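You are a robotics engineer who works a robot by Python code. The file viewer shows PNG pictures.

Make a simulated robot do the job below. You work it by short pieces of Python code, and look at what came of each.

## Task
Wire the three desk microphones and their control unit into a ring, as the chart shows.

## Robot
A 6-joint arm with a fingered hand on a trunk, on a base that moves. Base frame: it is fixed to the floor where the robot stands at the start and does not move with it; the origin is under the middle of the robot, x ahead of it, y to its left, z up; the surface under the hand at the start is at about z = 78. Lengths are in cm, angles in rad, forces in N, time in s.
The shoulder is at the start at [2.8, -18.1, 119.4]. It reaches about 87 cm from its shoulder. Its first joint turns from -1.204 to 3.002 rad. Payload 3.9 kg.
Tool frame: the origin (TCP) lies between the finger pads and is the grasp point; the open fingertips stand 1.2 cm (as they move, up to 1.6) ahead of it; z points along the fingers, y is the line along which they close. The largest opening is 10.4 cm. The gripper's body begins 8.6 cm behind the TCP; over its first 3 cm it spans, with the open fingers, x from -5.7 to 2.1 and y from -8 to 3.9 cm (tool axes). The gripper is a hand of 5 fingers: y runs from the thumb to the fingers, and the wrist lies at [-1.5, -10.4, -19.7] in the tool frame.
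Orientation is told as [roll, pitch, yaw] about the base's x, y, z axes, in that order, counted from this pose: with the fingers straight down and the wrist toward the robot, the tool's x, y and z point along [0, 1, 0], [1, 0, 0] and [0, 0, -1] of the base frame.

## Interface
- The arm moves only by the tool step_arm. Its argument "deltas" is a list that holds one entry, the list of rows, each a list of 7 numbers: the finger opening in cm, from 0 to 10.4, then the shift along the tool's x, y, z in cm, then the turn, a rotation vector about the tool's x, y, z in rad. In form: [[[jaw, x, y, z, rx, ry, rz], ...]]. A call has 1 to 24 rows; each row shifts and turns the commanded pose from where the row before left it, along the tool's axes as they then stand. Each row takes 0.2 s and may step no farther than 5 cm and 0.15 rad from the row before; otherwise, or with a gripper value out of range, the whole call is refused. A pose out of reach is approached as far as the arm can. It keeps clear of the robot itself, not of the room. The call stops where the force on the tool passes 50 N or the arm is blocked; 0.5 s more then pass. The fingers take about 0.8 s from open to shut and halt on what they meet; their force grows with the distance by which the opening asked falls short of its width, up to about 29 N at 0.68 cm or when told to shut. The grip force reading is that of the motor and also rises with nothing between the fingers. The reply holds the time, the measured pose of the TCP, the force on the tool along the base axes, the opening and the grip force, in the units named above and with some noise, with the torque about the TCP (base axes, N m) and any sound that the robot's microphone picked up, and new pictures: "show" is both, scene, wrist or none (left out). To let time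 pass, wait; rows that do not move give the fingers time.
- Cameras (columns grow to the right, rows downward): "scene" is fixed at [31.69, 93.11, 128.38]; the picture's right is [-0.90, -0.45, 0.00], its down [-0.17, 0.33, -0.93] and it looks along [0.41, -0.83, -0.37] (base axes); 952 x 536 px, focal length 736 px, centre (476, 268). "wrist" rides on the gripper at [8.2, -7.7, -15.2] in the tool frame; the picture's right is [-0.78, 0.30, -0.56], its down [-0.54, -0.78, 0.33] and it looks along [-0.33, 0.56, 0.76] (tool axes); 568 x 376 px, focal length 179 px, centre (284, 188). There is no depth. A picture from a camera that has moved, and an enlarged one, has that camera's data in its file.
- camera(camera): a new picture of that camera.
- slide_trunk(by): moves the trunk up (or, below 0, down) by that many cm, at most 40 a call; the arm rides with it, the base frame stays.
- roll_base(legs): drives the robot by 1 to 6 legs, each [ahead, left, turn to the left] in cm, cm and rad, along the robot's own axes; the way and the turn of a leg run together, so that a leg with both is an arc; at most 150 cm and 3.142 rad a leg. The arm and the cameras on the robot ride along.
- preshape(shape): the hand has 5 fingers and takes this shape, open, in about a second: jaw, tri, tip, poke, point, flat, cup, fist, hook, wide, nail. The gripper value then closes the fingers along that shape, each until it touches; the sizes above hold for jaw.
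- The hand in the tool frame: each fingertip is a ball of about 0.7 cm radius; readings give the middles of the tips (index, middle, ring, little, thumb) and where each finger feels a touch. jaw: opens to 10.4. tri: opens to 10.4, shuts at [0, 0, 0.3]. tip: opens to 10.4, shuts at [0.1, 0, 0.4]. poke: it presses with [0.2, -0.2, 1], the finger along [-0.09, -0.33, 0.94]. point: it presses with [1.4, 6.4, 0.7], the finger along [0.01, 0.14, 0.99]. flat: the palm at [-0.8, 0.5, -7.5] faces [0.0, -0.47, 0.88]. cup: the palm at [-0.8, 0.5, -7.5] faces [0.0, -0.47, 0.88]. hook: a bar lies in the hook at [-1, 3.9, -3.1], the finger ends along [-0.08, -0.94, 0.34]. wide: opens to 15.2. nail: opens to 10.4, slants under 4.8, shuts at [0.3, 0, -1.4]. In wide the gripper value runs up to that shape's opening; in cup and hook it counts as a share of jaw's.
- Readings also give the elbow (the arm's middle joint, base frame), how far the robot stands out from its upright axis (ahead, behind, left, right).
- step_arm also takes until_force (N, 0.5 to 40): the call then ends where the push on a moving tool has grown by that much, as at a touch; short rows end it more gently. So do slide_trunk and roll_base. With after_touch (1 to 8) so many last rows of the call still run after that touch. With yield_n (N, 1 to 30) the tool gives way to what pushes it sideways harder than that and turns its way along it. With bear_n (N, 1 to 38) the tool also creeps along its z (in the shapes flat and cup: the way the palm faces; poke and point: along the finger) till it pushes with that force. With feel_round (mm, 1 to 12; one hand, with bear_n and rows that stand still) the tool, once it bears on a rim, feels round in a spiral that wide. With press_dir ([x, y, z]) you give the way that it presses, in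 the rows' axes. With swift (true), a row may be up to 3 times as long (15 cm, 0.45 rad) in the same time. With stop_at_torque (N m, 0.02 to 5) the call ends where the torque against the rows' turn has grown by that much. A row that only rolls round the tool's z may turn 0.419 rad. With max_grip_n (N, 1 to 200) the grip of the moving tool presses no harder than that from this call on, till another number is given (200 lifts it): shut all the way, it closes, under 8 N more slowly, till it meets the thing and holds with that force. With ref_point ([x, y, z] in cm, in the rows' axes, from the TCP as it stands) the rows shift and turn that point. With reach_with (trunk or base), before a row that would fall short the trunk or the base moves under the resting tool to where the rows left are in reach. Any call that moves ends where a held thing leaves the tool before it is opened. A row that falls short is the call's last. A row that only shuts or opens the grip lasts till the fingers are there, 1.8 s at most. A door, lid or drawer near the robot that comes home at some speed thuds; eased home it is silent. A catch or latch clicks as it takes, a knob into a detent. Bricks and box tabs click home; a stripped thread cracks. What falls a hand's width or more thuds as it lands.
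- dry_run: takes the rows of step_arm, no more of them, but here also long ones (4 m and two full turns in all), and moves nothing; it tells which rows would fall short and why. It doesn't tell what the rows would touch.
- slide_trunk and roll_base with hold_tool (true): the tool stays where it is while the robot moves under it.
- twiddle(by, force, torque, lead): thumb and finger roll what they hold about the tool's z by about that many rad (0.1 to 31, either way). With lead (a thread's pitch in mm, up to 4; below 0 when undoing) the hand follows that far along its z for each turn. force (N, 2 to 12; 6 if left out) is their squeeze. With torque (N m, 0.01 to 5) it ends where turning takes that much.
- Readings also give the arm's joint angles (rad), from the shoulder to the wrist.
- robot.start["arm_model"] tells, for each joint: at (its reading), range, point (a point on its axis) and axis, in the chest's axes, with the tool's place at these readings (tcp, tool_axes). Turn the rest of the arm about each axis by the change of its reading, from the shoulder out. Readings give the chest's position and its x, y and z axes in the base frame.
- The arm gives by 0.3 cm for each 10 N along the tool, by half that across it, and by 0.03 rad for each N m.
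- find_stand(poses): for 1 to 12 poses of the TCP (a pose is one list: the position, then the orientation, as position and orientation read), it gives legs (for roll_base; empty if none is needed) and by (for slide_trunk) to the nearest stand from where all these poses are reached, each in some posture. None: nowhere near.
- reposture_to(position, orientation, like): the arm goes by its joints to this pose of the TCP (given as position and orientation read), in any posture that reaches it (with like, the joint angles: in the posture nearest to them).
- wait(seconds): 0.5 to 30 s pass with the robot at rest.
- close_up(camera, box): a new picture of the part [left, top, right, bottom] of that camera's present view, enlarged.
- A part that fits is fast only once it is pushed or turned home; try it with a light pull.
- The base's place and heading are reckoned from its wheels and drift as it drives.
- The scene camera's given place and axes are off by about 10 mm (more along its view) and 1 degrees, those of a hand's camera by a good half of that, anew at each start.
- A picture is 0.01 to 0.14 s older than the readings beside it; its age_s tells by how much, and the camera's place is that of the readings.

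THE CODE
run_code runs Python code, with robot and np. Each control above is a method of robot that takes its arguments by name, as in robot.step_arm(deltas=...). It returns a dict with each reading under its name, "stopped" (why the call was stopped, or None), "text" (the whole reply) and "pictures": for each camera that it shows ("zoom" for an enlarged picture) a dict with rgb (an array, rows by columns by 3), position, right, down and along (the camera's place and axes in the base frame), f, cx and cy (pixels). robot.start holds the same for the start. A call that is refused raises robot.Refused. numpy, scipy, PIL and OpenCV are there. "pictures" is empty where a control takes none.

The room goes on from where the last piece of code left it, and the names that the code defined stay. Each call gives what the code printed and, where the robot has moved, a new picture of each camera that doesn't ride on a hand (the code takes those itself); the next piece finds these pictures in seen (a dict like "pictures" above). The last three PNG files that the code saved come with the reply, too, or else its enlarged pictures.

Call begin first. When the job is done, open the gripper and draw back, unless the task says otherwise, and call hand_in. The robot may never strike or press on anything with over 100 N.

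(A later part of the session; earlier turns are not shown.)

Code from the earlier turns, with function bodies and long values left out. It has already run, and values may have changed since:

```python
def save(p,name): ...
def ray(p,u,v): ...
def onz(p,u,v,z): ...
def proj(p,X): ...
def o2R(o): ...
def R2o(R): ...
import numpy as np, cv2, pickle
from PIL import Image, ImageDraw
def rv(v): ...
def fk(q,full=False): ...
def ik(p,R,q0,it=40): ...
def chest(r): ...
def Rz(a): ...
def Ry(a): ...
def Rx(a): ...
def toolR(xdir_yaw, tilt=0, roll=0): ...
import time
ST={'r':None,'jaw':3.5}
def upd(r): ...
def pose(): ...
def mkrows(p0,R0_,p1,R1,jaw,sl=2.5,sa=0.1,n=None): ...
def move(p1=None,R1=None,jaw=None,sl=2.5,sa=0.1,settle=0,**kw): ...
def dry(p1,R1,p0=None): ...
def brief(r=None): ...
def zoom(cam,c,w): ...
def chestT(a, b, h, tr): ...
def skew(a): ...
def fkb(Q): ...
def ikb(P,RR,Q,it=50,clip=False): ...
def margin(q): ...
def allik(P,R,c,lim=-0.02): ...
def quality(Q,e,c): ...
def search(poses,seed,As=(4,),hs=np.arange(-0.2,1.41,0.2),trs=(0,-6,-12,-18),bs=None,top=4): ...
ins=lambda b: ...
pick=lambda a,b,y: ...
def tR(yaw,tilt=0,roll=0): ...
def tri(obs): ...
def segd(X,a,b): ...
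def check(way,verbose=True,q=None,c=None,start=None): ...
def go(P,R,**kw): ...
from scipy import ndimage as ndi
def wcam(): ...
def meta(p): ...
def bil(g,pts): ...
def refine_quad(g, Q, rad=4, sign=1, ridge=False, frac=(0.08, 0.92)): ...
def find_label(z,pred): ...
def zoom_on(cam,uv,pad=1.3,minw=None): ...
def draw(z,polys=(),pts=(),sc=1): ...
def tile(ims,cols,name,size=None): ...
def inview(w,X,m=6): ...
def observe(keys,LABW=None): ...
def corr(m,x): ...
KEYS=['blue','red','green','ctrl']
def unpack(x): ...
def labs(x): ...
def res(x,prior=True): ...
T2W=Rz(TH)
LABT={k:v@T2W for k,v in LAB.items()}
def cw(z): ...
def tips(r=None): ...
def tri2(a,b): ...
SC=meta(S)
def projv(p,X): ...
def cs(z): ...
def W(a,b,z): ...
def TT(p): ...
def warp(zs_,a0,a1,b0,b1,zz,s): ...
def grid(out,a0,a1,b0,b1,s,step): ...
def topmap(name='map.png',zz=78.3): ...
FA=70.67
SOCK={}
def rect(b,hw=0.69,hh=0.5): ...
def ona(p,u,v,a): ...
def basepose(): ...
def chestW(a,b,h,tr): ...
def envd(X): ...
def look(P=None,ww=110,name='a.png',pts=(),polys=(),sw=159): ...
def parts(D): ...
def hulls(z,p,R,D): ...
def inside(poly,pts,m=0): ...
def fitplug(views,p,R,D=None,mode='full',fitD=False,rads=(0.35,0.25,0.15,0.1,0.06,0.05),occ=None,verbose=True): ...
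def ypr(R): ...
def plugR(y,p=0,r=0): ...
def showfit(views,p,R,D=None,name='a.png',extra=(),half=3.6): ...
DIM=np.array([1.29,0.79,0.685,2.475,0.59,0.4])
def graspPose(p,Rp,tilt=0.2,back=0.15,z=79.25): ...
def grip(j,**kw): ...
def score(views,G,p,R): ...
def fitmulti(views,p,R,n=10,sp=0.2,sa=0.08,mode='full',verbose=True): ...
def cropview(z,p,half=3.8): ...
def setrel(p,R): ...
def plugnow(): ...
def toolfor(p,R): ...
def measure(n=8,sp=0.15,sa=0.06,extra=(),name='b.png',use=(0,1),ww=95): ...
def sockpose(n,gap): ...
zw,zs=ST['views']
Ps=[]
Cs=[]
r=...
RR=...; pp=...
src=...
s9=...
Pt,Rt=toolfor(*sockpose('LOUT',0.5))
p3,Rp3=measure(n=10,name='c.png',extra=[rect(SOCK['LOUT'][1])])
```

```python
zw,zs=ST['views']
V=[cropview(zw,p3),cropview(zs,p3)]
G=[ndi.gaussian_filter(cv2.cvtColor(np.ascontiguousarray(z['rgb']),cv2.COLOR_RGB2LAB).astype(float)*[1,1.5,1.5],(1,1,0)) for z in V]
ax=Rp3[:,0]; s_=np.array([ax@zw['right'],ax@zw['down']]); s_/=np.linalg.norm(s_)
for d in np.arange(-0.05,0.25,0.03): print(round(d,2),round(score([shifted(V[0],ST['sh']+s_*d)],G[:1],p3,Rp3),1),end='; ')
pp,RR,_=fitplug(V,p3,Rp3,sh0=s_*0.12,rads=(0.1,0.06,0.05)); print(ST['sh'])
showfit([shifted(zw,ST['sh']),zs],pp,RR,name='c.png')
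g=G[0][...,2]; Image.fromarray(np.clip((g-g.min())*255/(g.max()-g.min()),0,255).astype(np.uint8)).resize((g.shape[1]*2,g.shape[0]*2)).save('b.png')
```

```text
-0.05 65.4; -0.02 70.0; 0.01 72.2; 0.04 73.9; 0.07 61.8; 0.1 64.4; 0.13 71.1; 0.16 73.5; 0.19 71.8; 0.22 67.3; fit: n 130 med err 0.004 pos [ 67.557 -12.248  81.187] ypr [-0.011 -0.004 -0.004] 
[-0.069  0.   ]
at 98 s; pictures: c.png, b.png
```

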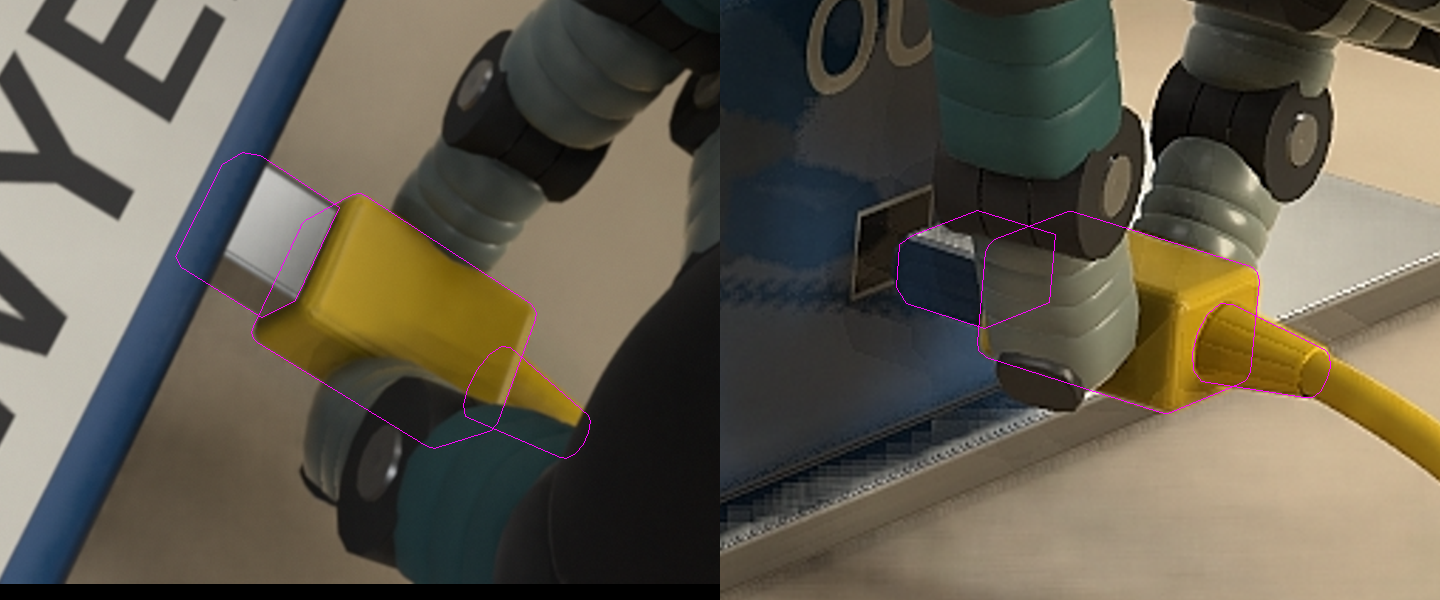

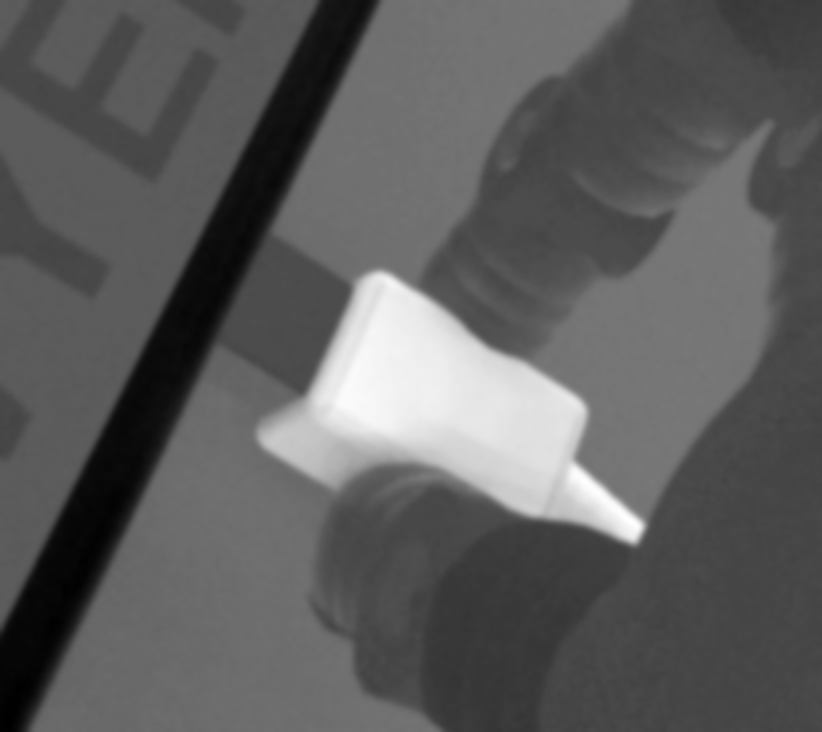

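```python
lib10=r'''
def fingercaps():
    r=ST['r']; P,Rt=pose(); T=np.array(r['fingertips']); i,t=T[0],T[4]
    C=[(i,i+[0,1.5,-1.5],0.85),(i+[0,1.5,-1.5],np.array([0.6,3.2,-4.5]),0.95),(t,t+[0,-1.0,-1.9],0.9),(t+[0,-1.0,-1.9],np.array([0.2,-3,-5.5]),1.05),(np.array([0,-2.8,-5.5]),np.array([0,-2.5,-10]),1.6)]
    return [(P+Rt@a,P+Rt@b,rr) for a,b,rr in C]
def hidden(z,X,caps):
    o=z['position']; D=X-o; L=np.linalg.norm(D,axis=1); D=D/L[:,None]; h=np.zeros(len(X),bool)
    for a,b,rr in caps:
        for s in np.linspace(0,1,6):
            c=a+s*(b-a)-o; t=D@c; h|=((c@c-t*t)<rr*rr)&(t<L+0.1)
    ot=TT(o); Xt=TT(X); h|=Xt[:,0]>FA-0.02
    if ot[0]>FA:
        s=(FA-Xt[:,0])/(ot[0]-Xt[:,0]); h|=(Xt[:,2]+s*(ot[2]-Xt[:,2]))<85.5
    return h
def samples(z,p,R,caps):
    D=DIM; V=parts(D); H=hulls(z,p,R,D); polys=[uv[h] for h,uv in H]; sc=z['f']/((p-z['position'])@z['along']); cam=R.T@(z['position']-p)
    XX=[];NN=[];KK_=[]
    for k in (0,1,2):
        h,uv=H[k]; q=uv[h]; q2=np.roll(q,-1,0); v=V[k][h]; v2=np.roll(v,-1,0); L=np.linalg.norm(q2-q,axis=1)+1e-9; s=np.r_[0,np.cumsum(L)]
        ss=np.arange(0.02*sc,s[-1],0.07*sc); i=np.searchsorted(s,ss,'right')-1; f=((ss-s[i])/L[i])[:,None]
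        P=q[i]*(1-f)+q2[i]*f; X=v[i]*(1-f)+v2[i]*f; t=(q2-q)[i]/L[i,None]; N=np.c_[-t[:,1],t[:,0]]; N*=np.sign(((P-q.mean(0))*N).sum(1))[:,None]
        if k==0:
            ok=~inside(polys[2],P,0.05*sc)
            if cam[0]>D[0]: ok&=~inside(polys[1],P,0.03*sc)
        elif k==1: ok=~inside(polys[0],P,0.06*sc)&(X[:,0]>D[0]+0.02)
        else: ok=~inside(polys[0],P,0.06*sc)&(X[:,0]>-D[0]-1.0)&(X[:,0]<-D[0]-0.05)
        XX.append(X[ok]);NN.append(N[ok]);KK_.append(np.full(ok.sum(),1 if k==1 else 0))
    if cam[0]>D[0]+0.5:
        for a,b in ([((D[0],-D[4],D[5]),(D[0],D[4],D[5]))]+[((D[0],np.sign(cam[1])*D[4],-D[5]),(D[0],np.sign(cam[1])*D[4],D[5]))]):
            a=np.array(a);b=np.array(b); ua,ub,uc=projv(z,p+np.array([a,b,a+[1,0,0]])@R.T); n=max(2,int(np.linalg.norm(ub-ua)/sc/0.07))
            t=(ub-ua)/np.linalg.norm(ub-ua); N=np.array([-t[1],t[0]]); N*=np.sign(N@(uc-ua))
            XX.append(a+np.linspace(0.1,0.9,n)[:,None]*(b-a)); NN.append(np.tile(N,(n,1))); KK_.append(np.zeros(n,int))
    X=np.vstack(XX);N=np.vstack(NN);K=np.concatenate(KK_); Xw=p+X@R.T; P=projv(z,Xw); hh,ww=z['rgb'].shape[:2]
    ok=(P[:,0]>3)&(P[:,1]>3)&(P[:,0]<ww-3)&(P[:,1]<hh-3)&~hidden(z,Xw,caps)
    return X[ok],N[ok],K[ok],P[ok],sc
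def grads(g,pts,N,K):
    a=np.sqrt(sum((bil(g[...,c],pts+N)-bil(g[...,c],pts-N))**2*w for c,w in enumerate([0.5,1,2.5])))
    return np.where(K==1,a,bodygrad(g,pts,N))
def fit2(views,G,p,R,sh,caps,mode,rads):
    two=len(views)>1
    for rad in rads:
        M=[]
        for vi,(z,g) in enumerate(zip(views,G)):
            if vi==0 and two: z=shifted(z,sh)
            X,N,K,P,sc=samples(z,p,R,caps)
            if len(X)==0: continue
            off=np.linspace(-rad*sc,rad*sc,41); gr=grads(g,P[:,None]+off[None,:,None]*N[:,None],N[:,None],K[:,None])
            pk=np.zeros_like(gr,bool); pk[:,1:-1]=(gr[:,1:-1]>=gr[:,2:])&(gr[:,1:-1]>=gr[:,:-2]); gr2=pk*np.tanh(gr/16)*np.exp(-0.5*(off/(rad*sc))**2)
            kk=gr2.argmax(1); st=gr[np.arange(len(kk)),kk]; good=(st>4)&(kk>0)&(kk<40)
            M.append((vi,z,X[good],N[good],(P+off[kk][:,None]*N)[good],sc,np.sqrt(np.minimum(st[good],20)/20)))
        fs=max(0.015,rad/3); msk=np.array([1,1,0,0,0,1,1,1.]) if mode=='flat' else np.ones(8)
        def f(x):
            x=x*msk; pp=p+x[:3]; RR=rv(x[3:6])@R
            return np.concatenate([((projv(shifted(z,x[6:8]) if (vi==0 and two) else z,pp+X@RR.T)-Q)*N).sum(1)/sc*w for vi,z,X,N,Q,sc,w in M])
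        r0=f(np.zeros(8)); J=np.array([(f(e*1e-4)-r0)/1e-4 for e in np.eye(8)]).T; x=np.zeros(8)
        for it in range(8):
            w=1/(1+((r0+J@x)/fs)**2) if it else np.ones(len(r0))
            Hh=J.T@(J*w[:,None])+np.diag([0.05]*3+[0.1]*3+[0.3]*2); b=-J.T@(w*r0); b[6:]-=0.25*sh; x=np.linalg.solve(Hh,b)*msk
        p=p+x[:3]; R=rv(x[3:6])@R; sh=sh+x[6:]
    tot=0;n=0
    for vi,(z,g) in enumerate(zip(views,G)):
        X,N,K,P,sc=samples(shifted(z,sh) if (vi==0 and two) else z,p,R,caps); tot+=(np.minimum(grads(g,P,N,K),14)/14-0.3).sum(); n+=len(P)
    return tot-100*(sh@sh),p,R,sh,n
def fitmulti(views,p,R,n=10,sp=0.2,sa=0.08,mode='full',verbose=True,caps=None):
    caps=fingercaps() if caps is None else caps
    views=[cropview(z,p) for z in views]
    G=[ndi.gaussian_filter(cv2.cvtColor(np.ascontiguousarray(z['rgb']),cv2.COLOR_RGB2LAB).astype(float)*[1,1.5,1.5],(1,1,0)) for z in views]
    out=[]
    for i in range(n):
        d=np.random.randn(6)*([sp]*3+[sa]*3)*(i>0)
        if mode=='flat': d[[2,3,4]]=0
        b=max(out,key=lambda o:o[0])[1:] if (out and i>=n//2) else (p,R)
        if i>=n//2: d*=0.6
        out.append(fit2(views,G,b[0]+d[:3],rv(d[3:])@b[1],np.zeros(2),caps,mode,(0.3,0.2,0.12,0.07,0.05)))
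    out.sort(key=lambda o:-o[0])
    if verbose:
        for o in (out[0],out[2]): print('  score %.0f/%d'%(o[0],o[4]),TT(o[1]),ypr(o[2]),'shift',o[3])
    ST['sh']=out[0][3]
    return out[0][1],out[0][2]
def label_offset(keys=None,show=None):
    # translation of the hand camera (true minus assumed, table axes) from the label edges in view
    w=cw(wcam()); rows=[]; rhs=[]; ims=[]
    for k in keys or KEYS:
        X=np.array([W(*x) for x in LABT[k]])
        for i in range(4):
            if (X[i]-w['position'])@w['along']<4 or np.linalg.norm(X[i]-w['position'])>32: continue
            uv=proj(w,X[i])
            if not(12<uv[0]<556 and 12<uv[1]<364): continue
            z=cw(zoom('wrist',uv,95)); g=ndi.gaussian_filter(z['rgb'].astype(float).min(2),1); sc=z['f']/((X[i]-z['position'])@z['along']); cen=proj(z,X.mean(0)*0.1+X[i]*0.9); pts=[]
            for j in ((i+1)%4,(i+3)%4):
                e=(X[j]-X[i])/np.linalg.norm(X[j]-X[i]); Xs=X[i]+np.linspace(0.3,2.5,16)[:,None]*e; P=projv(z,Xs); t=P[-1]-P[0]; t/=np.linalg.norm(t); N=np.array([-t[1],t[0]]); N*=np.sign(N@(P[0]-cen))
                ok=(P[:,0]>8)&(P[:,1]>8)&(P[:,0]<560)&(P[:,1]<368)
                if ok.sum()<5: continue
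                P=P[ok]; off=np.linspace(-0.3*sc,0.3*sc,121); pr=bil(g,P[:,None]+off[None,:,None]*N); d=-np.gradient(pr,off,axis=1); o=off[d.argmax(1)]; med=np.median(o)
                if np.median(np.abs(o-med))>0.8 or np.median(d.max(1))<8: continue
                Xm=Xs[ok].mean(0); J=np.array([(proj(z,Xm-T2W[:,c]*0.01)-proj(z,Xm))@N/0.01 for c in range(3)])/sc
                rows.append(J); rhs.append(med/sc); pts+=list(P+med*N)
            ims.append(draw(z,pts=pts[::3]))
    if show and ims: tile(ims,min(3,len(ims)),show)
    if len(rows)<2: print('label: too few edges'); return None
    J=np.array(rows); b=np.array(rhs); x=np.linalg.solve(J.T@J+np.diag([0.002,0.002,0.05]),J.T@b)
    print('label edges',len(b),'offset',x,'res',(J@x-b)); return x
'''
open('lib10.py','w').write(lib10); exec(lib10)
t0=time.time(); pp,RR=fitmulti([zw,zs],p3,Rp3,10,0.12,0.05); print(time.time()-t0)
showfit([shifted(zw,ST['sh']),zs],pp,RR,name='c.png')
lo=label_offset(['blue'],'b.png')
```

```text
score 126/201 [ 67.564 -12.259  81.188] [-0.002 -0.008 -0.004] shift [-0.087 -0.019]
  score 126/201 [ 67.564 -12.259  81.188] [-0.002 -0.008 -0.005] shift [-0.086 -0.019]
0.6960136890411377
label edges 8 offset [0.052 0.066 0.027] res [-0.003  0.004 -0.003  0.001 -0.003  0.011  0.004 -0.   ]
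at 98 s; pictures: c.png, b.png
```

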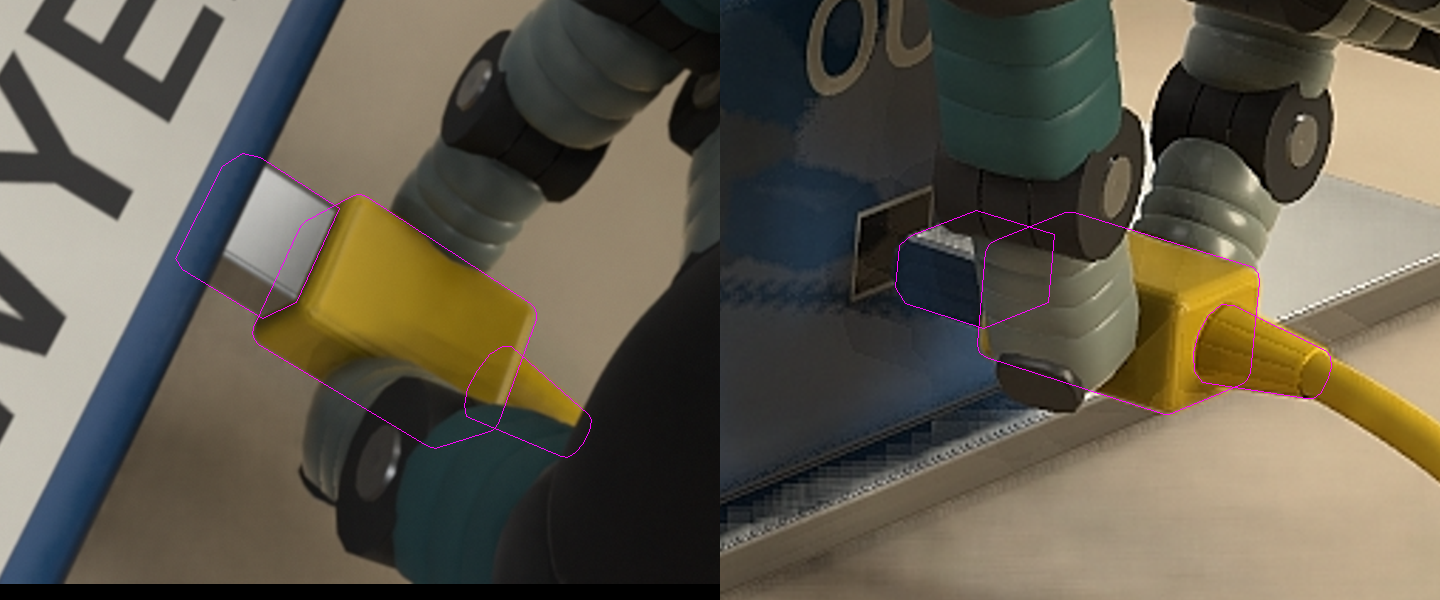

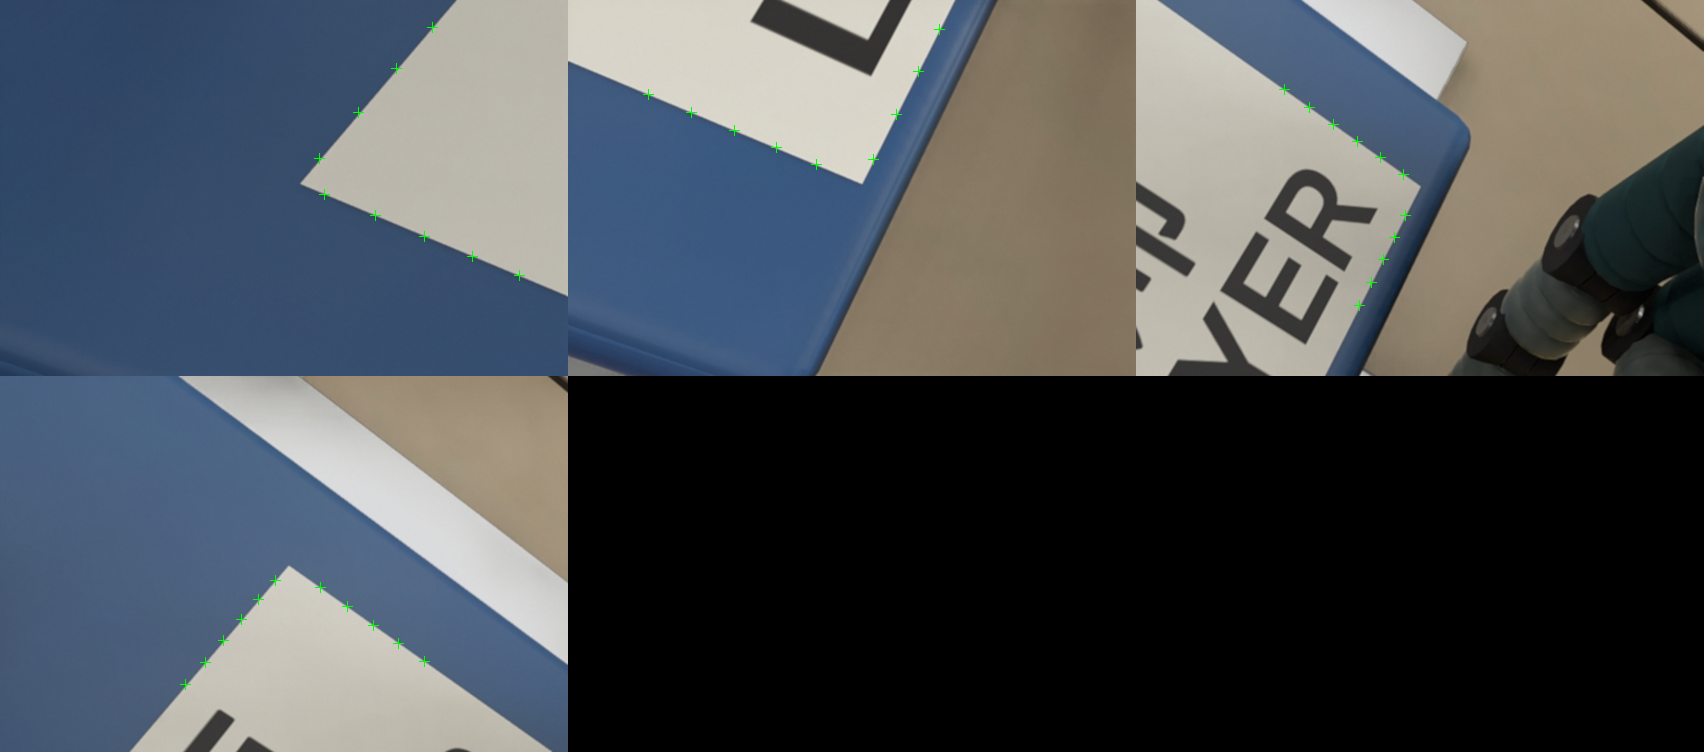

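```python
def measure(n=10,sp=0.15,sa=0.06,extra=(),name='b.png',lab=None,ww=95,use=(0,1)):
    p,R=plugnow(); zw,zs=look(p+R[:,0]*0.8,ww=ww)
    if lab:
        lo=label_offset([lab])
        if lo is not None: zw['position']=zw['position']+T2W@lo
    p,R=fitmulti([[zw,zs][i] for i in use],p,R,n,sp,sa); showfit([shifted(zw,ST['sh']),zs],p,R,name=name,extra=extra); setrel(p,R); ST['views']=(zw,zs)
    print('tip',TT(p+R[:,0]*DIM[3])); return p,R
def align(n,gap,lab,its=3):
    for i in range(its):
        p,R=measure(lab=lab,extra=[rect(SOCK[n][1])]); e=TT(p+R[:,0]*DIM[3])-SOCK[n]; print('err',e,ypr(R))
        if np.abs(e[1:]).max()<0.04 and np.abs(ypr(R)).max()<0.025 and abs(e[0]+gap)<0.2: return True
        if i<its-1: move(*toolfor(*sockpose(n,gap)),sl=0.5,sa=0.03,settle=1)
    return False
print(align('LOUT',0.4,'blue',4)); brief()
```

```text
label edges 8 offset [0.052 0.066 0.027] res [-0.003  0.004 -0.003  0.001 -0.003  0.011  0.004 -0.   ]
  score 127/200 [ 67.559 -12.247  81.192] [-0.001 -0.008 -0.003] shift [-0.031 -0.029]
  score 126/200 [ 67.558 -12.245  81.193] [-0.001 -0.008 -0.003] shift [-0.031 -0.028]
rel [ 0.526 -0.134  0.569] [-0.026  0.019  0.016]
tip [ 70.033 -12.249  81.213]
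err [-0.637  0.213  0.095] [-0.001 -0.008 -0.003]
label edges 8 offset [-0.033  0.179  0.009] res [-0.001  0.003  0.002 -0.002 -0.002  0.009  0.007 -0.004]
  score 105/170 [ 67.839 -12.497  81.119] [-0.004 -0.001  0.008] shift [-0.005 -0.025]
  score 105/170 [ 67.839 -12.498  81.119] [-0.004 -0.001  0.008] shift [-0.005 -0.026]
rel [ 0.375 -0.085  0.467] [-0.029  0.019  0.02 ]
tip [ 70.314 -12.507  81.121]
err [-0.356 -0.044  0.003] [-0.004 -0.001  0.008]
label edges 8 offset [-0.004  0.182  0.013] res [-0.004  0.007 -0.002  0.    -0.004  0.012  0.003 -0.001]
  score 118/185 [ 67.839 -12.454  81.139] [ 0.005  0.008 -0.004] shift [-0.017 -0.026]
  score 118/185 [ 67.839 -12.455  81.139] [ 0.005  0.008 -0.003] shift [-0.017 -0.027]
rel [ 0.512 -0.06   0.555] [-0.03   0.02   0.016]
tip [ 70.314 -12.442  81.119]
err [-0.356  0.021  0.002] [ 0.005  0.008 -0.004]
True
{'position': [57.87, -36.61, 81.69], 'orientation': [0.011, -0.02, -1.916], 'contact_force': [0.2, 0.0, -0.1], 'wrist_torque': [-0.01, 0.01, -0.02], 'gripper_width': 1.46, 'gripper_force': 20.2, 'joint angles': [-0.522, 2.187, 0.0, 1.543, -1.407, 1.408, -0.581]}
at 100 s; pictures: scene, a.png, b.png
```

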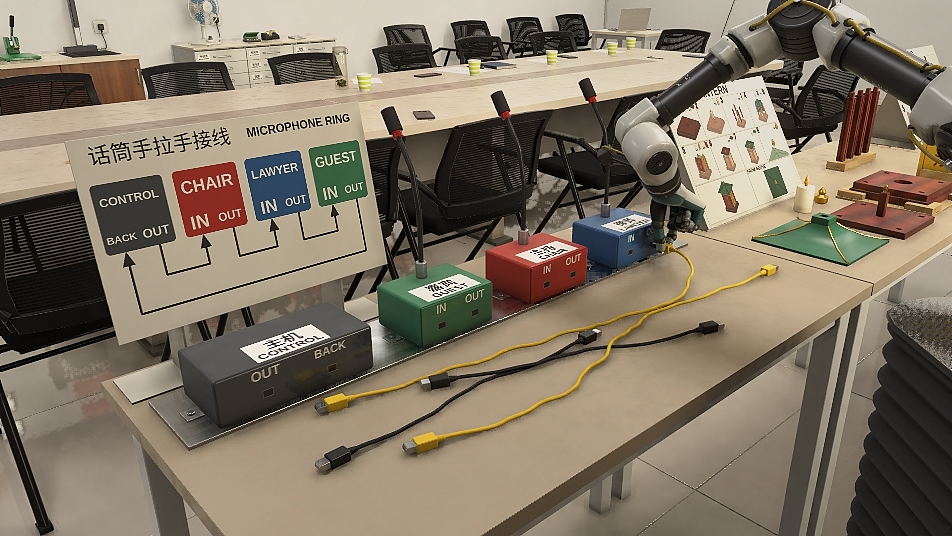

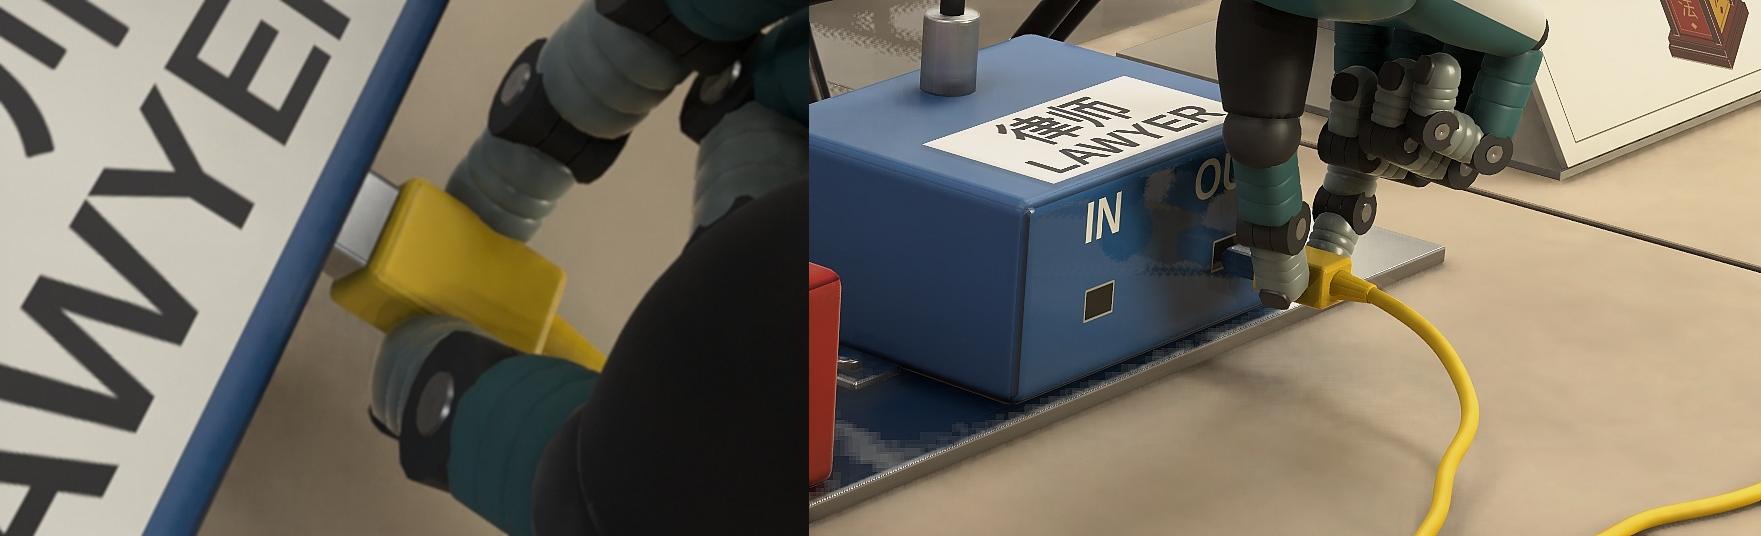

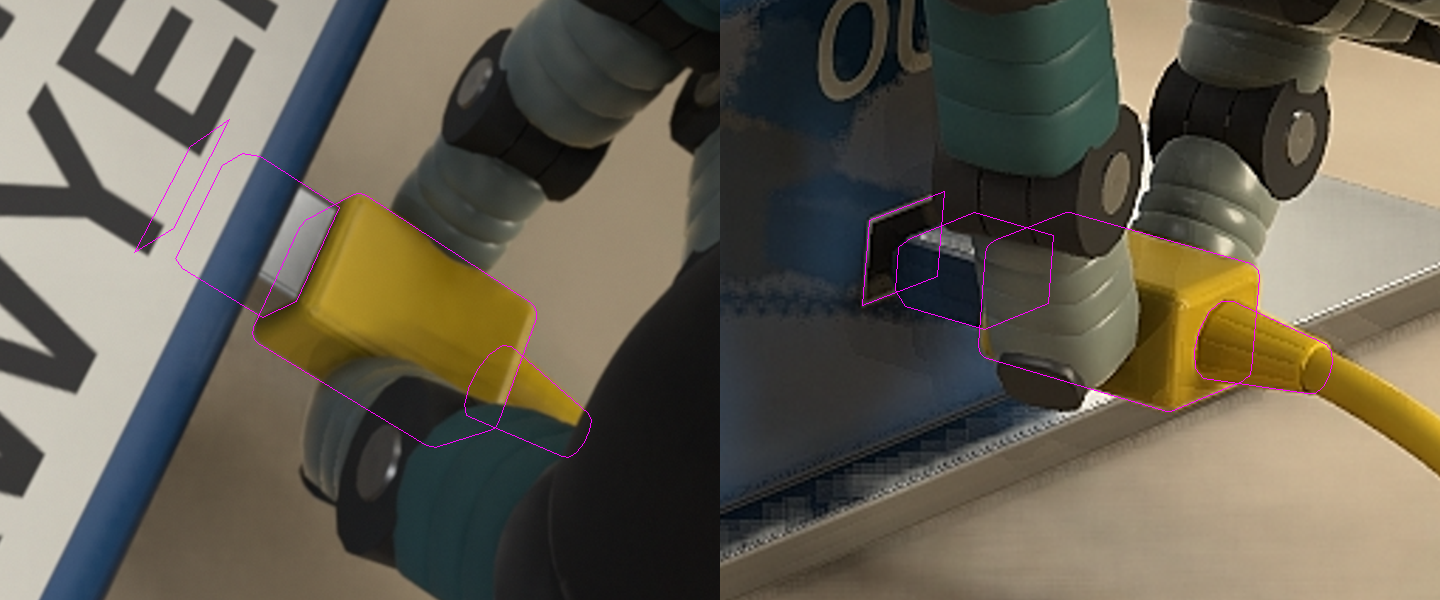

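```python
def fT(r=None):
    r=r or ST['r']; return np.array(r.get('mean force',r['contact_force']))@T2W
def push(d,step=0.15,**kw):
    P,R=pose(); n=max(1,int(round(np.linalg.norm(d)/step))); v=R.T@(T2W@np.array(d,float))/n
    r=upd(robot.step_arm(deltas=[[[ST['jaw'],*map(float,v),0,0,0]]*n+[[ST['jaw'],0,0,0,0,0,0]]*2],**kw))
    extra=[l for l in r['text'].split('\n') if any(s in l.lower() for s in('sound','click','heard','micro','felt','sank','snap'))]
    print('tcp',TT(r['position']),'F',fT(r).round(1),'tips',r['fingertips'][0],r['fingertips'][4],'g',r['gripper_force'],extra); return r
for i in range(4):
    r=push([0.3,0,0],until_force=5)
    if r['stopped'] or fT()[0]<-5: break
p3,Rp3=measure(lab='blue')
```

```text
tcp [ 67.558 -12.459  81.74 ] F [-0.3  0.2 -0.4] tips [0.41, 1.12, 0.32] [0.4, -1.28, 0.19] g 19.8 []
tcp [ 67.86  -12.543  81.88 ] F [-0.9  1.6 -0. ] tips [0.36, 1.04, 0.36] [0.41, -1.4, 0.28] g 20.2 []
tcp [ 68.144 -12.473  81.82 ] F [-4.2  3.   1. ] tips [0.11, 1.06, 0.21] [0.23, -1.39, 0.22] g 20.3 []
tcp [ 68.241 -12.606  81.82 ] F [-5.1  3.   1. ] tips [0.11, 1.06, 0.21] [0.07, -1.44, 0.36] g 19.9 []
label edges 8 offset [ 0.146  0.187 -0.028] res [-0.003  0.011 -0.006 -0.002 -0.005  0.014 -0.001 -0.003]
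  score 71/114 [ 68.431 -12.339  81.27 ] [ 0.026  0.025 -0.007] shift [ 0.008 -0.002]
  score 71/114 [ 68.431 -12.34   81.27 ] [ 0.027  0.025 -0.008] shift [ 0.005 -0.001]
rel [ 0.195 -0.271  0.547] [-0.011  0.035  0.013]
tip [ 70.904 -12.276  81.207]
at 104 s; pictures: scene, a.png, b.png
```

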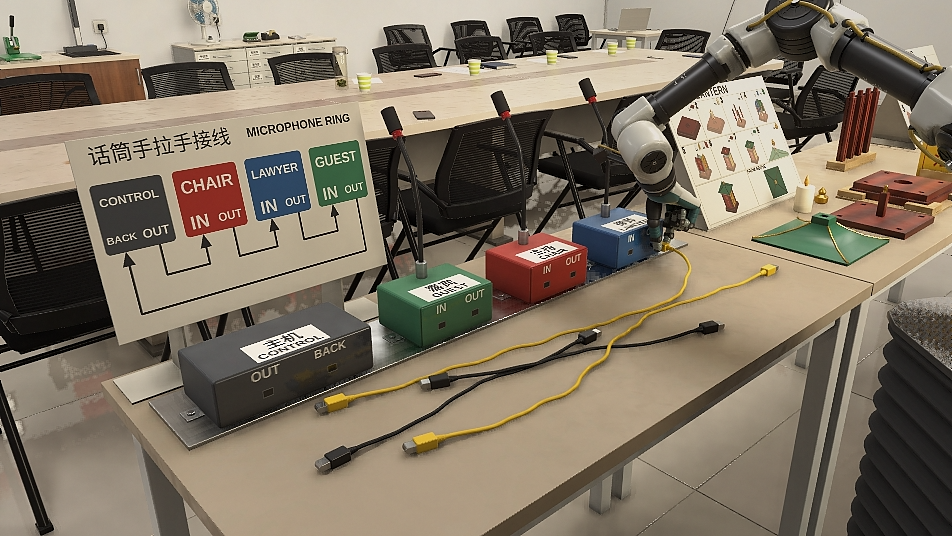

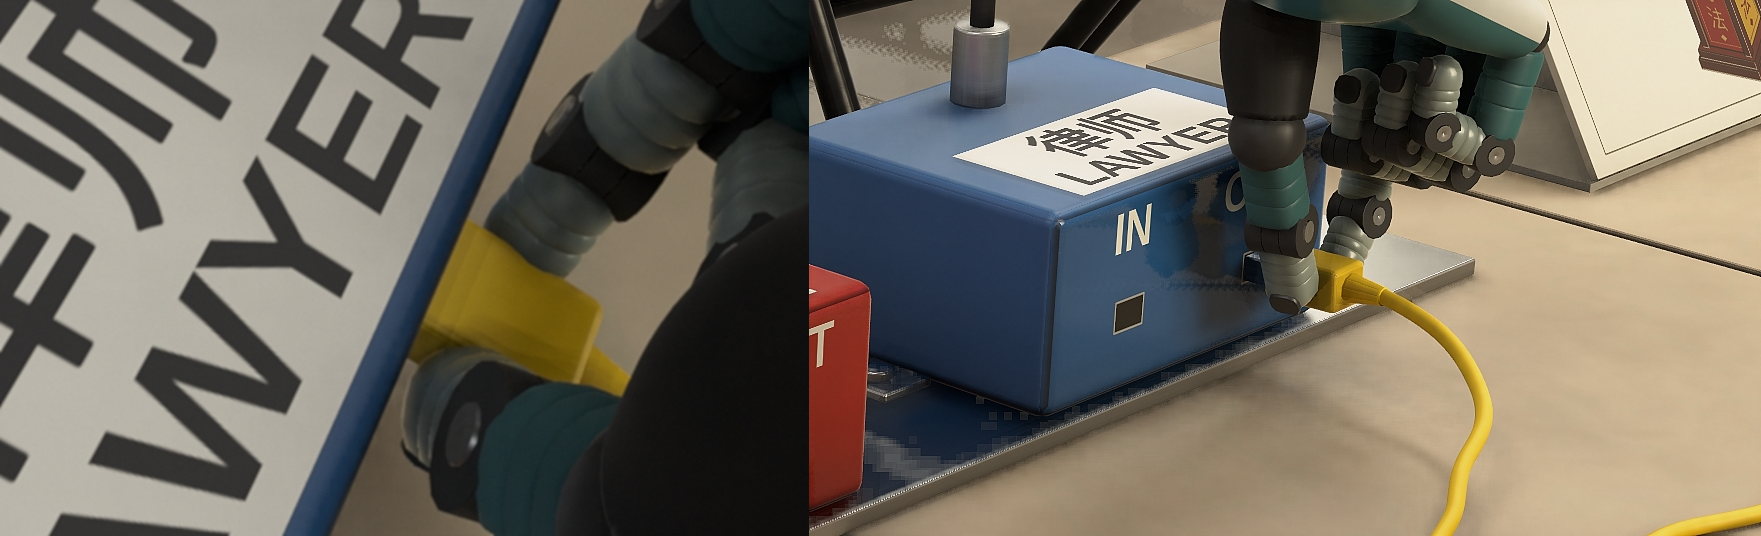

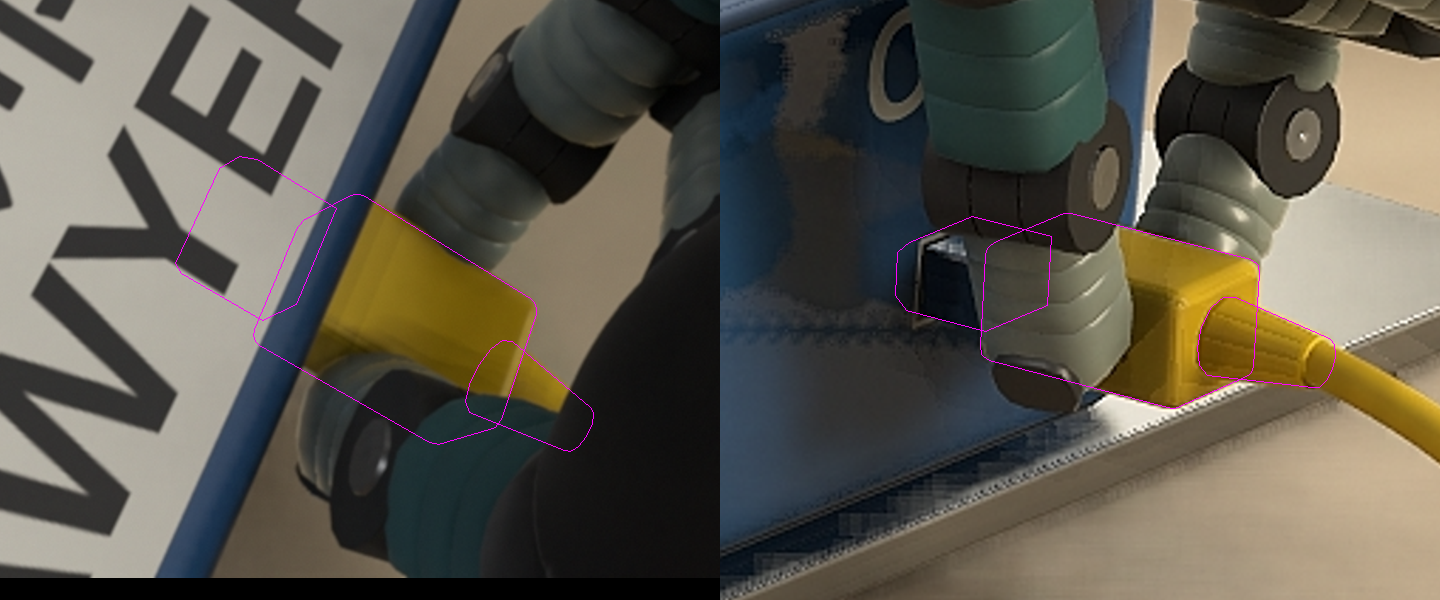

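```python
r=push([0.0,0.12,0.0],until_force=8)
for i in range(5):
    f=fT(); r=push([0.25,np.clip(f[1]*0.03,-0.1,0.1),np.clip(f[2]*0.03,-0.1,0.1)],until_force=8)
    if r['stopped'] or fT()[0]<-11: break
print(r['text'])
p3,Rp3=measure(lab='blue')
```

```text
tcp [ 68.456 -12.391  81.74 ] F [-3.6  1.3  0.8] tips [0.15, 1.1, 0.31] [0.19, -1.27, 0.15] g 20.0 []
tcp [ 68.618 -12.445  81.86 ] F [-5.4  1.1  1.2] tips [0.15, 1.1, 0.31] [0.13, -1.28, 0.26] g 20.1 []
tcp [ 68.705 -12.421  81.82 ] F [-7.8 -2.3  0.9] tips [0.32, 1.25, 0.26] [-0.07, -1.28, 0.12] g 20.6 []
tcp [ 68.922 -12.506  81.87 ] F [-11.5  -1.    0.9] tips [0.32, 1.25, 0.26] [-0.07, -1.28, 0.12] g 19.7 []
clock: 108.3
position: [59.36, -37.19, 81.87]
orientation: [0.011, -0.024, -1.924]
contact_force: [-11.2, 3.6, 1.1]
mean force: [-11.03, 3.29, 0.93]
wrist_torque: [-0.04, 0.02, -0.07]
gripper_width: 1.37
gripper_force: 19.7
shape: tip
fingertips: [[0.32, 1.25, 0.26], [-0.83, -0.29, -5.82], [-2.49, -0.41, -6.49], [-3.67, -0.55, -7.05], [-0.07, -1.28, 0.12]]
touch: [[0.35, 0.88, 0.28], -, -, -, [0.0, -0.79, 0.24]]
joint angles: [-0.569, 2.215, 0.0, 1.464, -1.363, 1.389, -0.637]
elbow: [40.74, -37.51, 121.18]
joints allow a turn about the tool's z of: [2.618, -0.698]
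trunk travel left (down, up): [-19.9, 25.8]
robot x, y, heading: [1.76, -6.42, 0.467]
stands out: [50.6, 29.0, 28.4, 56.9]
chest position: [3.45, -6.37, 109.18]
chest axes: [[0.8796, 0.4428, -0.1736], [-0.4493, 0.8934, 0.0025], [0.1562, 0.0758, 0.9848]]
label edges 8 offset [-0.055  0.175 -0.057] res [-0.006  0.013 -0.003 -0.001 -0.006  0.014 -0.001 -0.005]
  score 72/110 [ 68.855 -12.482  81.265] [0.115 0.025 0.007] shift [ 0.017 -0.003]
  score 71/111 [ 68.858 -12.491  81.261] [0.111 0.026 0.002] shift [ 0.015 -0.008]
rel [-0.073 -0.041  0.603] [0.088 0.034 0.032]
tip [ 71.313 -12.198  81.204]
at 108 s; pictures: scene, a.png, b.png
```

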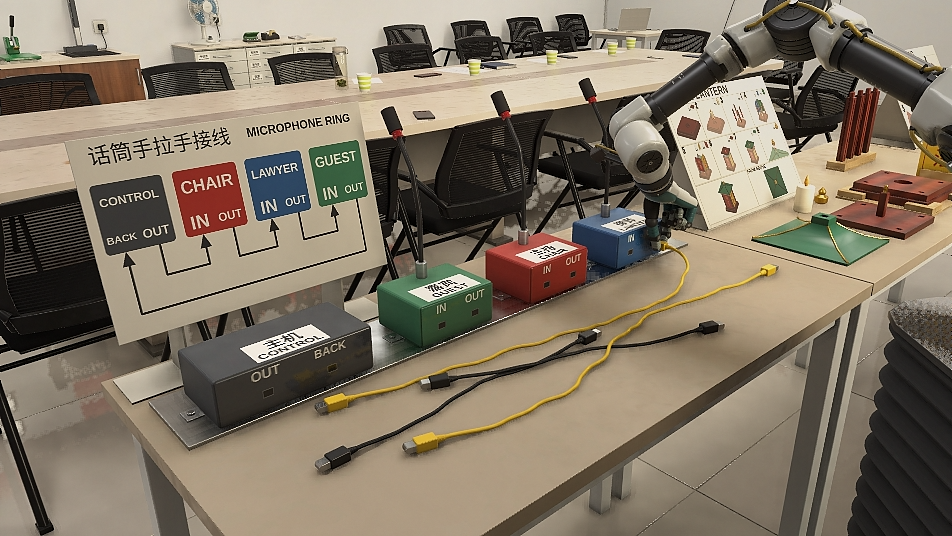

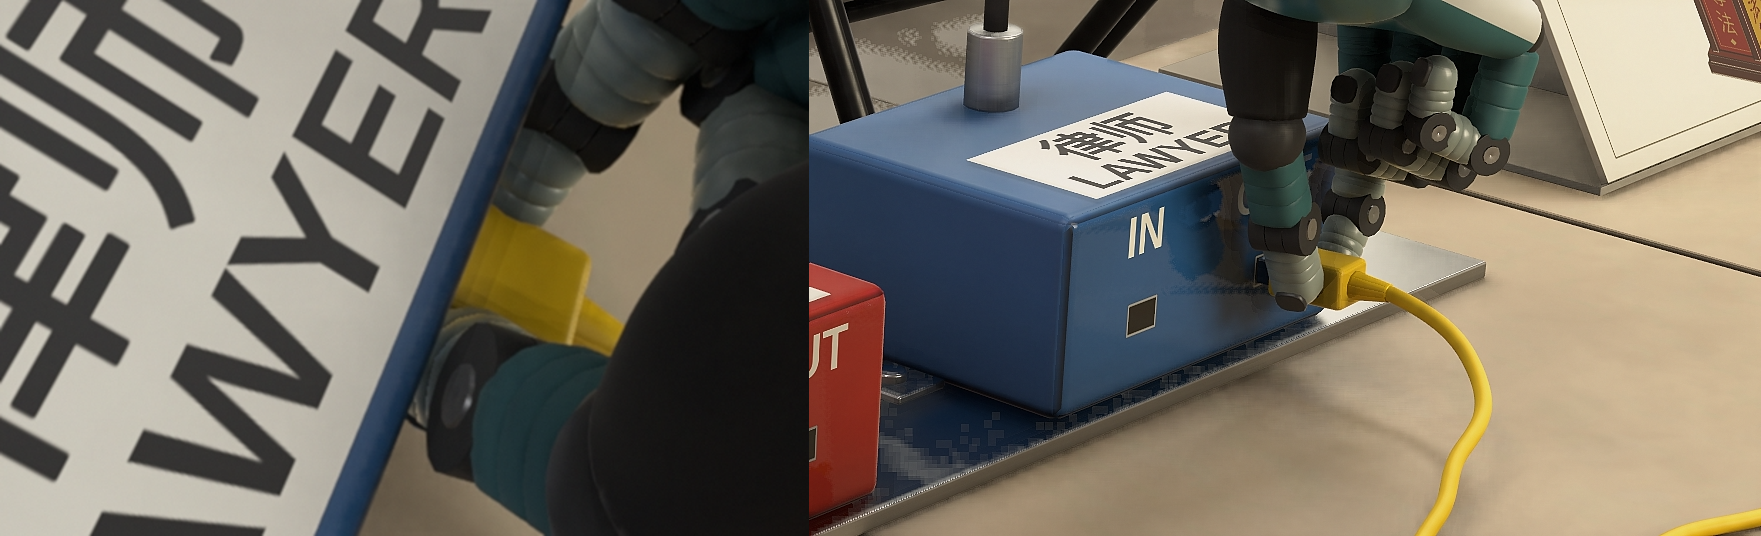

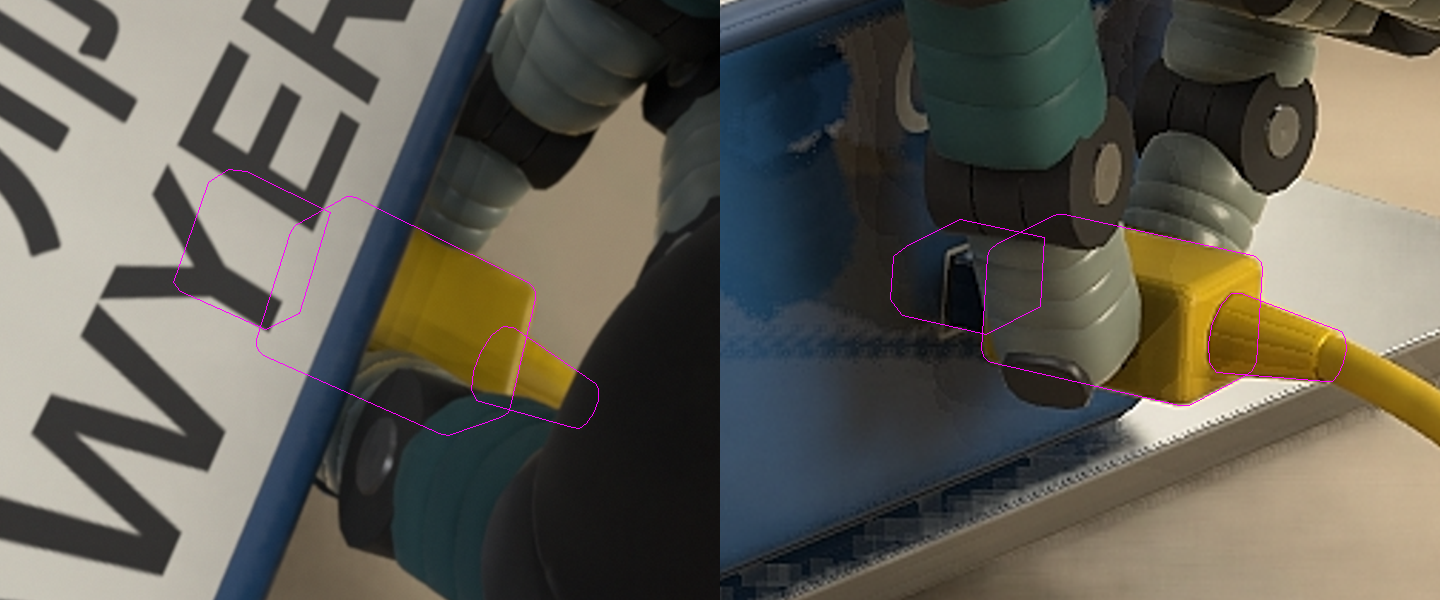

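```python
o_=TT(cs(SC)['position']); FA=70.575
for n in SOCK:
    d=SOCK[n]-o_; SOCK[n]=o_+d*(FA-o_[0])/d[0]
SZ=np.mean([s[2] for s in SOCK.values()]); print(SOCK,SZ)
for n in SOCK: SOCK[n][2]=SZ
r=push([-0.1,0.15,-0.06],until_force=8)
for i in range(5):
    r=push([0.2,0.0,0],until_force=8)
    if r['stopped'] or fT()[0]<-16: break
print(r['text'])
p3,Rp3=measure(lab='blue')
```

```text
{'LOUT': array([ 70.575, -12.324,  81.177]), 'LIN': array([70.575, -5.925, 81.178]), 'COUT': array([70.575,  9.675, 81.175]), 'CIN': array([70.575, 16.081, 81.174]), 'GOUT': array([70.575, 31.696, 81.172]), 'GIN': array([70.575, 38.112, 81.17 ]), 'BACK': array([70.575, 56.456, 81.166]), 'KOUT': array([70.575, 65.486, 81.168])} 81.17268346708207
tcp [ 68.861 -12.434  81.72 ] F [-10.1  -2.    1.2] tips [0.32, 1.25, 0.26] [0.1, -1.19, 0.21] g 20.4 []
tcp [ 68.744 -12.33   81.73 ] F [-12.6  -2.9   1.4] tips [0.32, 1.25, 0.26] [0.1, -1.19, 0.21] g 20.2 []
tcp [ 69.11  -12.248  81.75 ] F [-11.1  -0.5   1.6] tips [0.32, 1.25, 0.26] [0.18, -1.34, 0.31] g 19.7 ['heard: snap']
tcp [ 69.168 -12.257  81.75 ] F [-14.3  -0.2   1. ] tips [0.32, 1.25, 0.26] [0.18, -1.34, 0.31] g 20.1 []
tcp [ 69.273 -12.334  81.62 ] F [-17.2  -0.2   1.6] tips [0.32, 1.25, 0.26] [0.1, -1.33, 0.11] g 20.0 []
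clock: 112.4
position: [59.75, -37.16, 81.62]
orientation: [0.01, -0.023, -1.922]
contact_force: [-16.6, 5.7, 0.8]
mean force: [-16.05, 6.23, 1.56]
wrist_torque: [-0.02, 0.02, -0.05]
gripper_width: 1.37
gripper_force: 20.0
shape: tip
fingertips: [[0.32, 1.25, 0.26], [-0.83, -0.29, -5.82], [-2.49, -0.41, -6.49], [-3.67, -0.55, -7.05], [0.1, -1.33, 0.11]]
touch: [[0.29, 0.84, 0.31], -, -, -, [0.07, -0.78, 0.35]]
joint angles: [-0.59, 2.229, 0.0, 1.438, -1.342, 1.379, -0.656]
elbow: [41.2, -36.69, 121.12]
joints allow a turn about the tool's z of: [2.618, -0.698]
trunk travel left (down, up): [-19.9, 25.8]
robot x, y, heading: [1.76, -6.42, 0.467]
stands out: [50.9, 29.0, 28.4, 57.1]
chest position: [3.33, -6.21, 109.3]
chest axes: [[0.8798, 0.4427, -0.1732], [-0.4492, 0.8934, 0.0016], [0.1554, 0.0764, 0.9849]]
label edges 8 offset [0.046 0.153 0.027] res [-0.001  0.006 -0.005 -0.001 -0.004  0.013  0.001  0.001]
  score 61/87 [ 69.306 -12.287  81.198] [ 0.023 -0.003  0.002] shift [0.001 0.001]
  score 61/87 [ 69.308 -12.293  81.194] [0.014 0.002 0.002] shift [0.    0.001]
rel [ 0.03  -0.056  0.421] [-0.006  0.007  0.025]
tip [ 71.781 -12.231  81.205]
at 112 s; pictures: scene, a.png, b.png
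```

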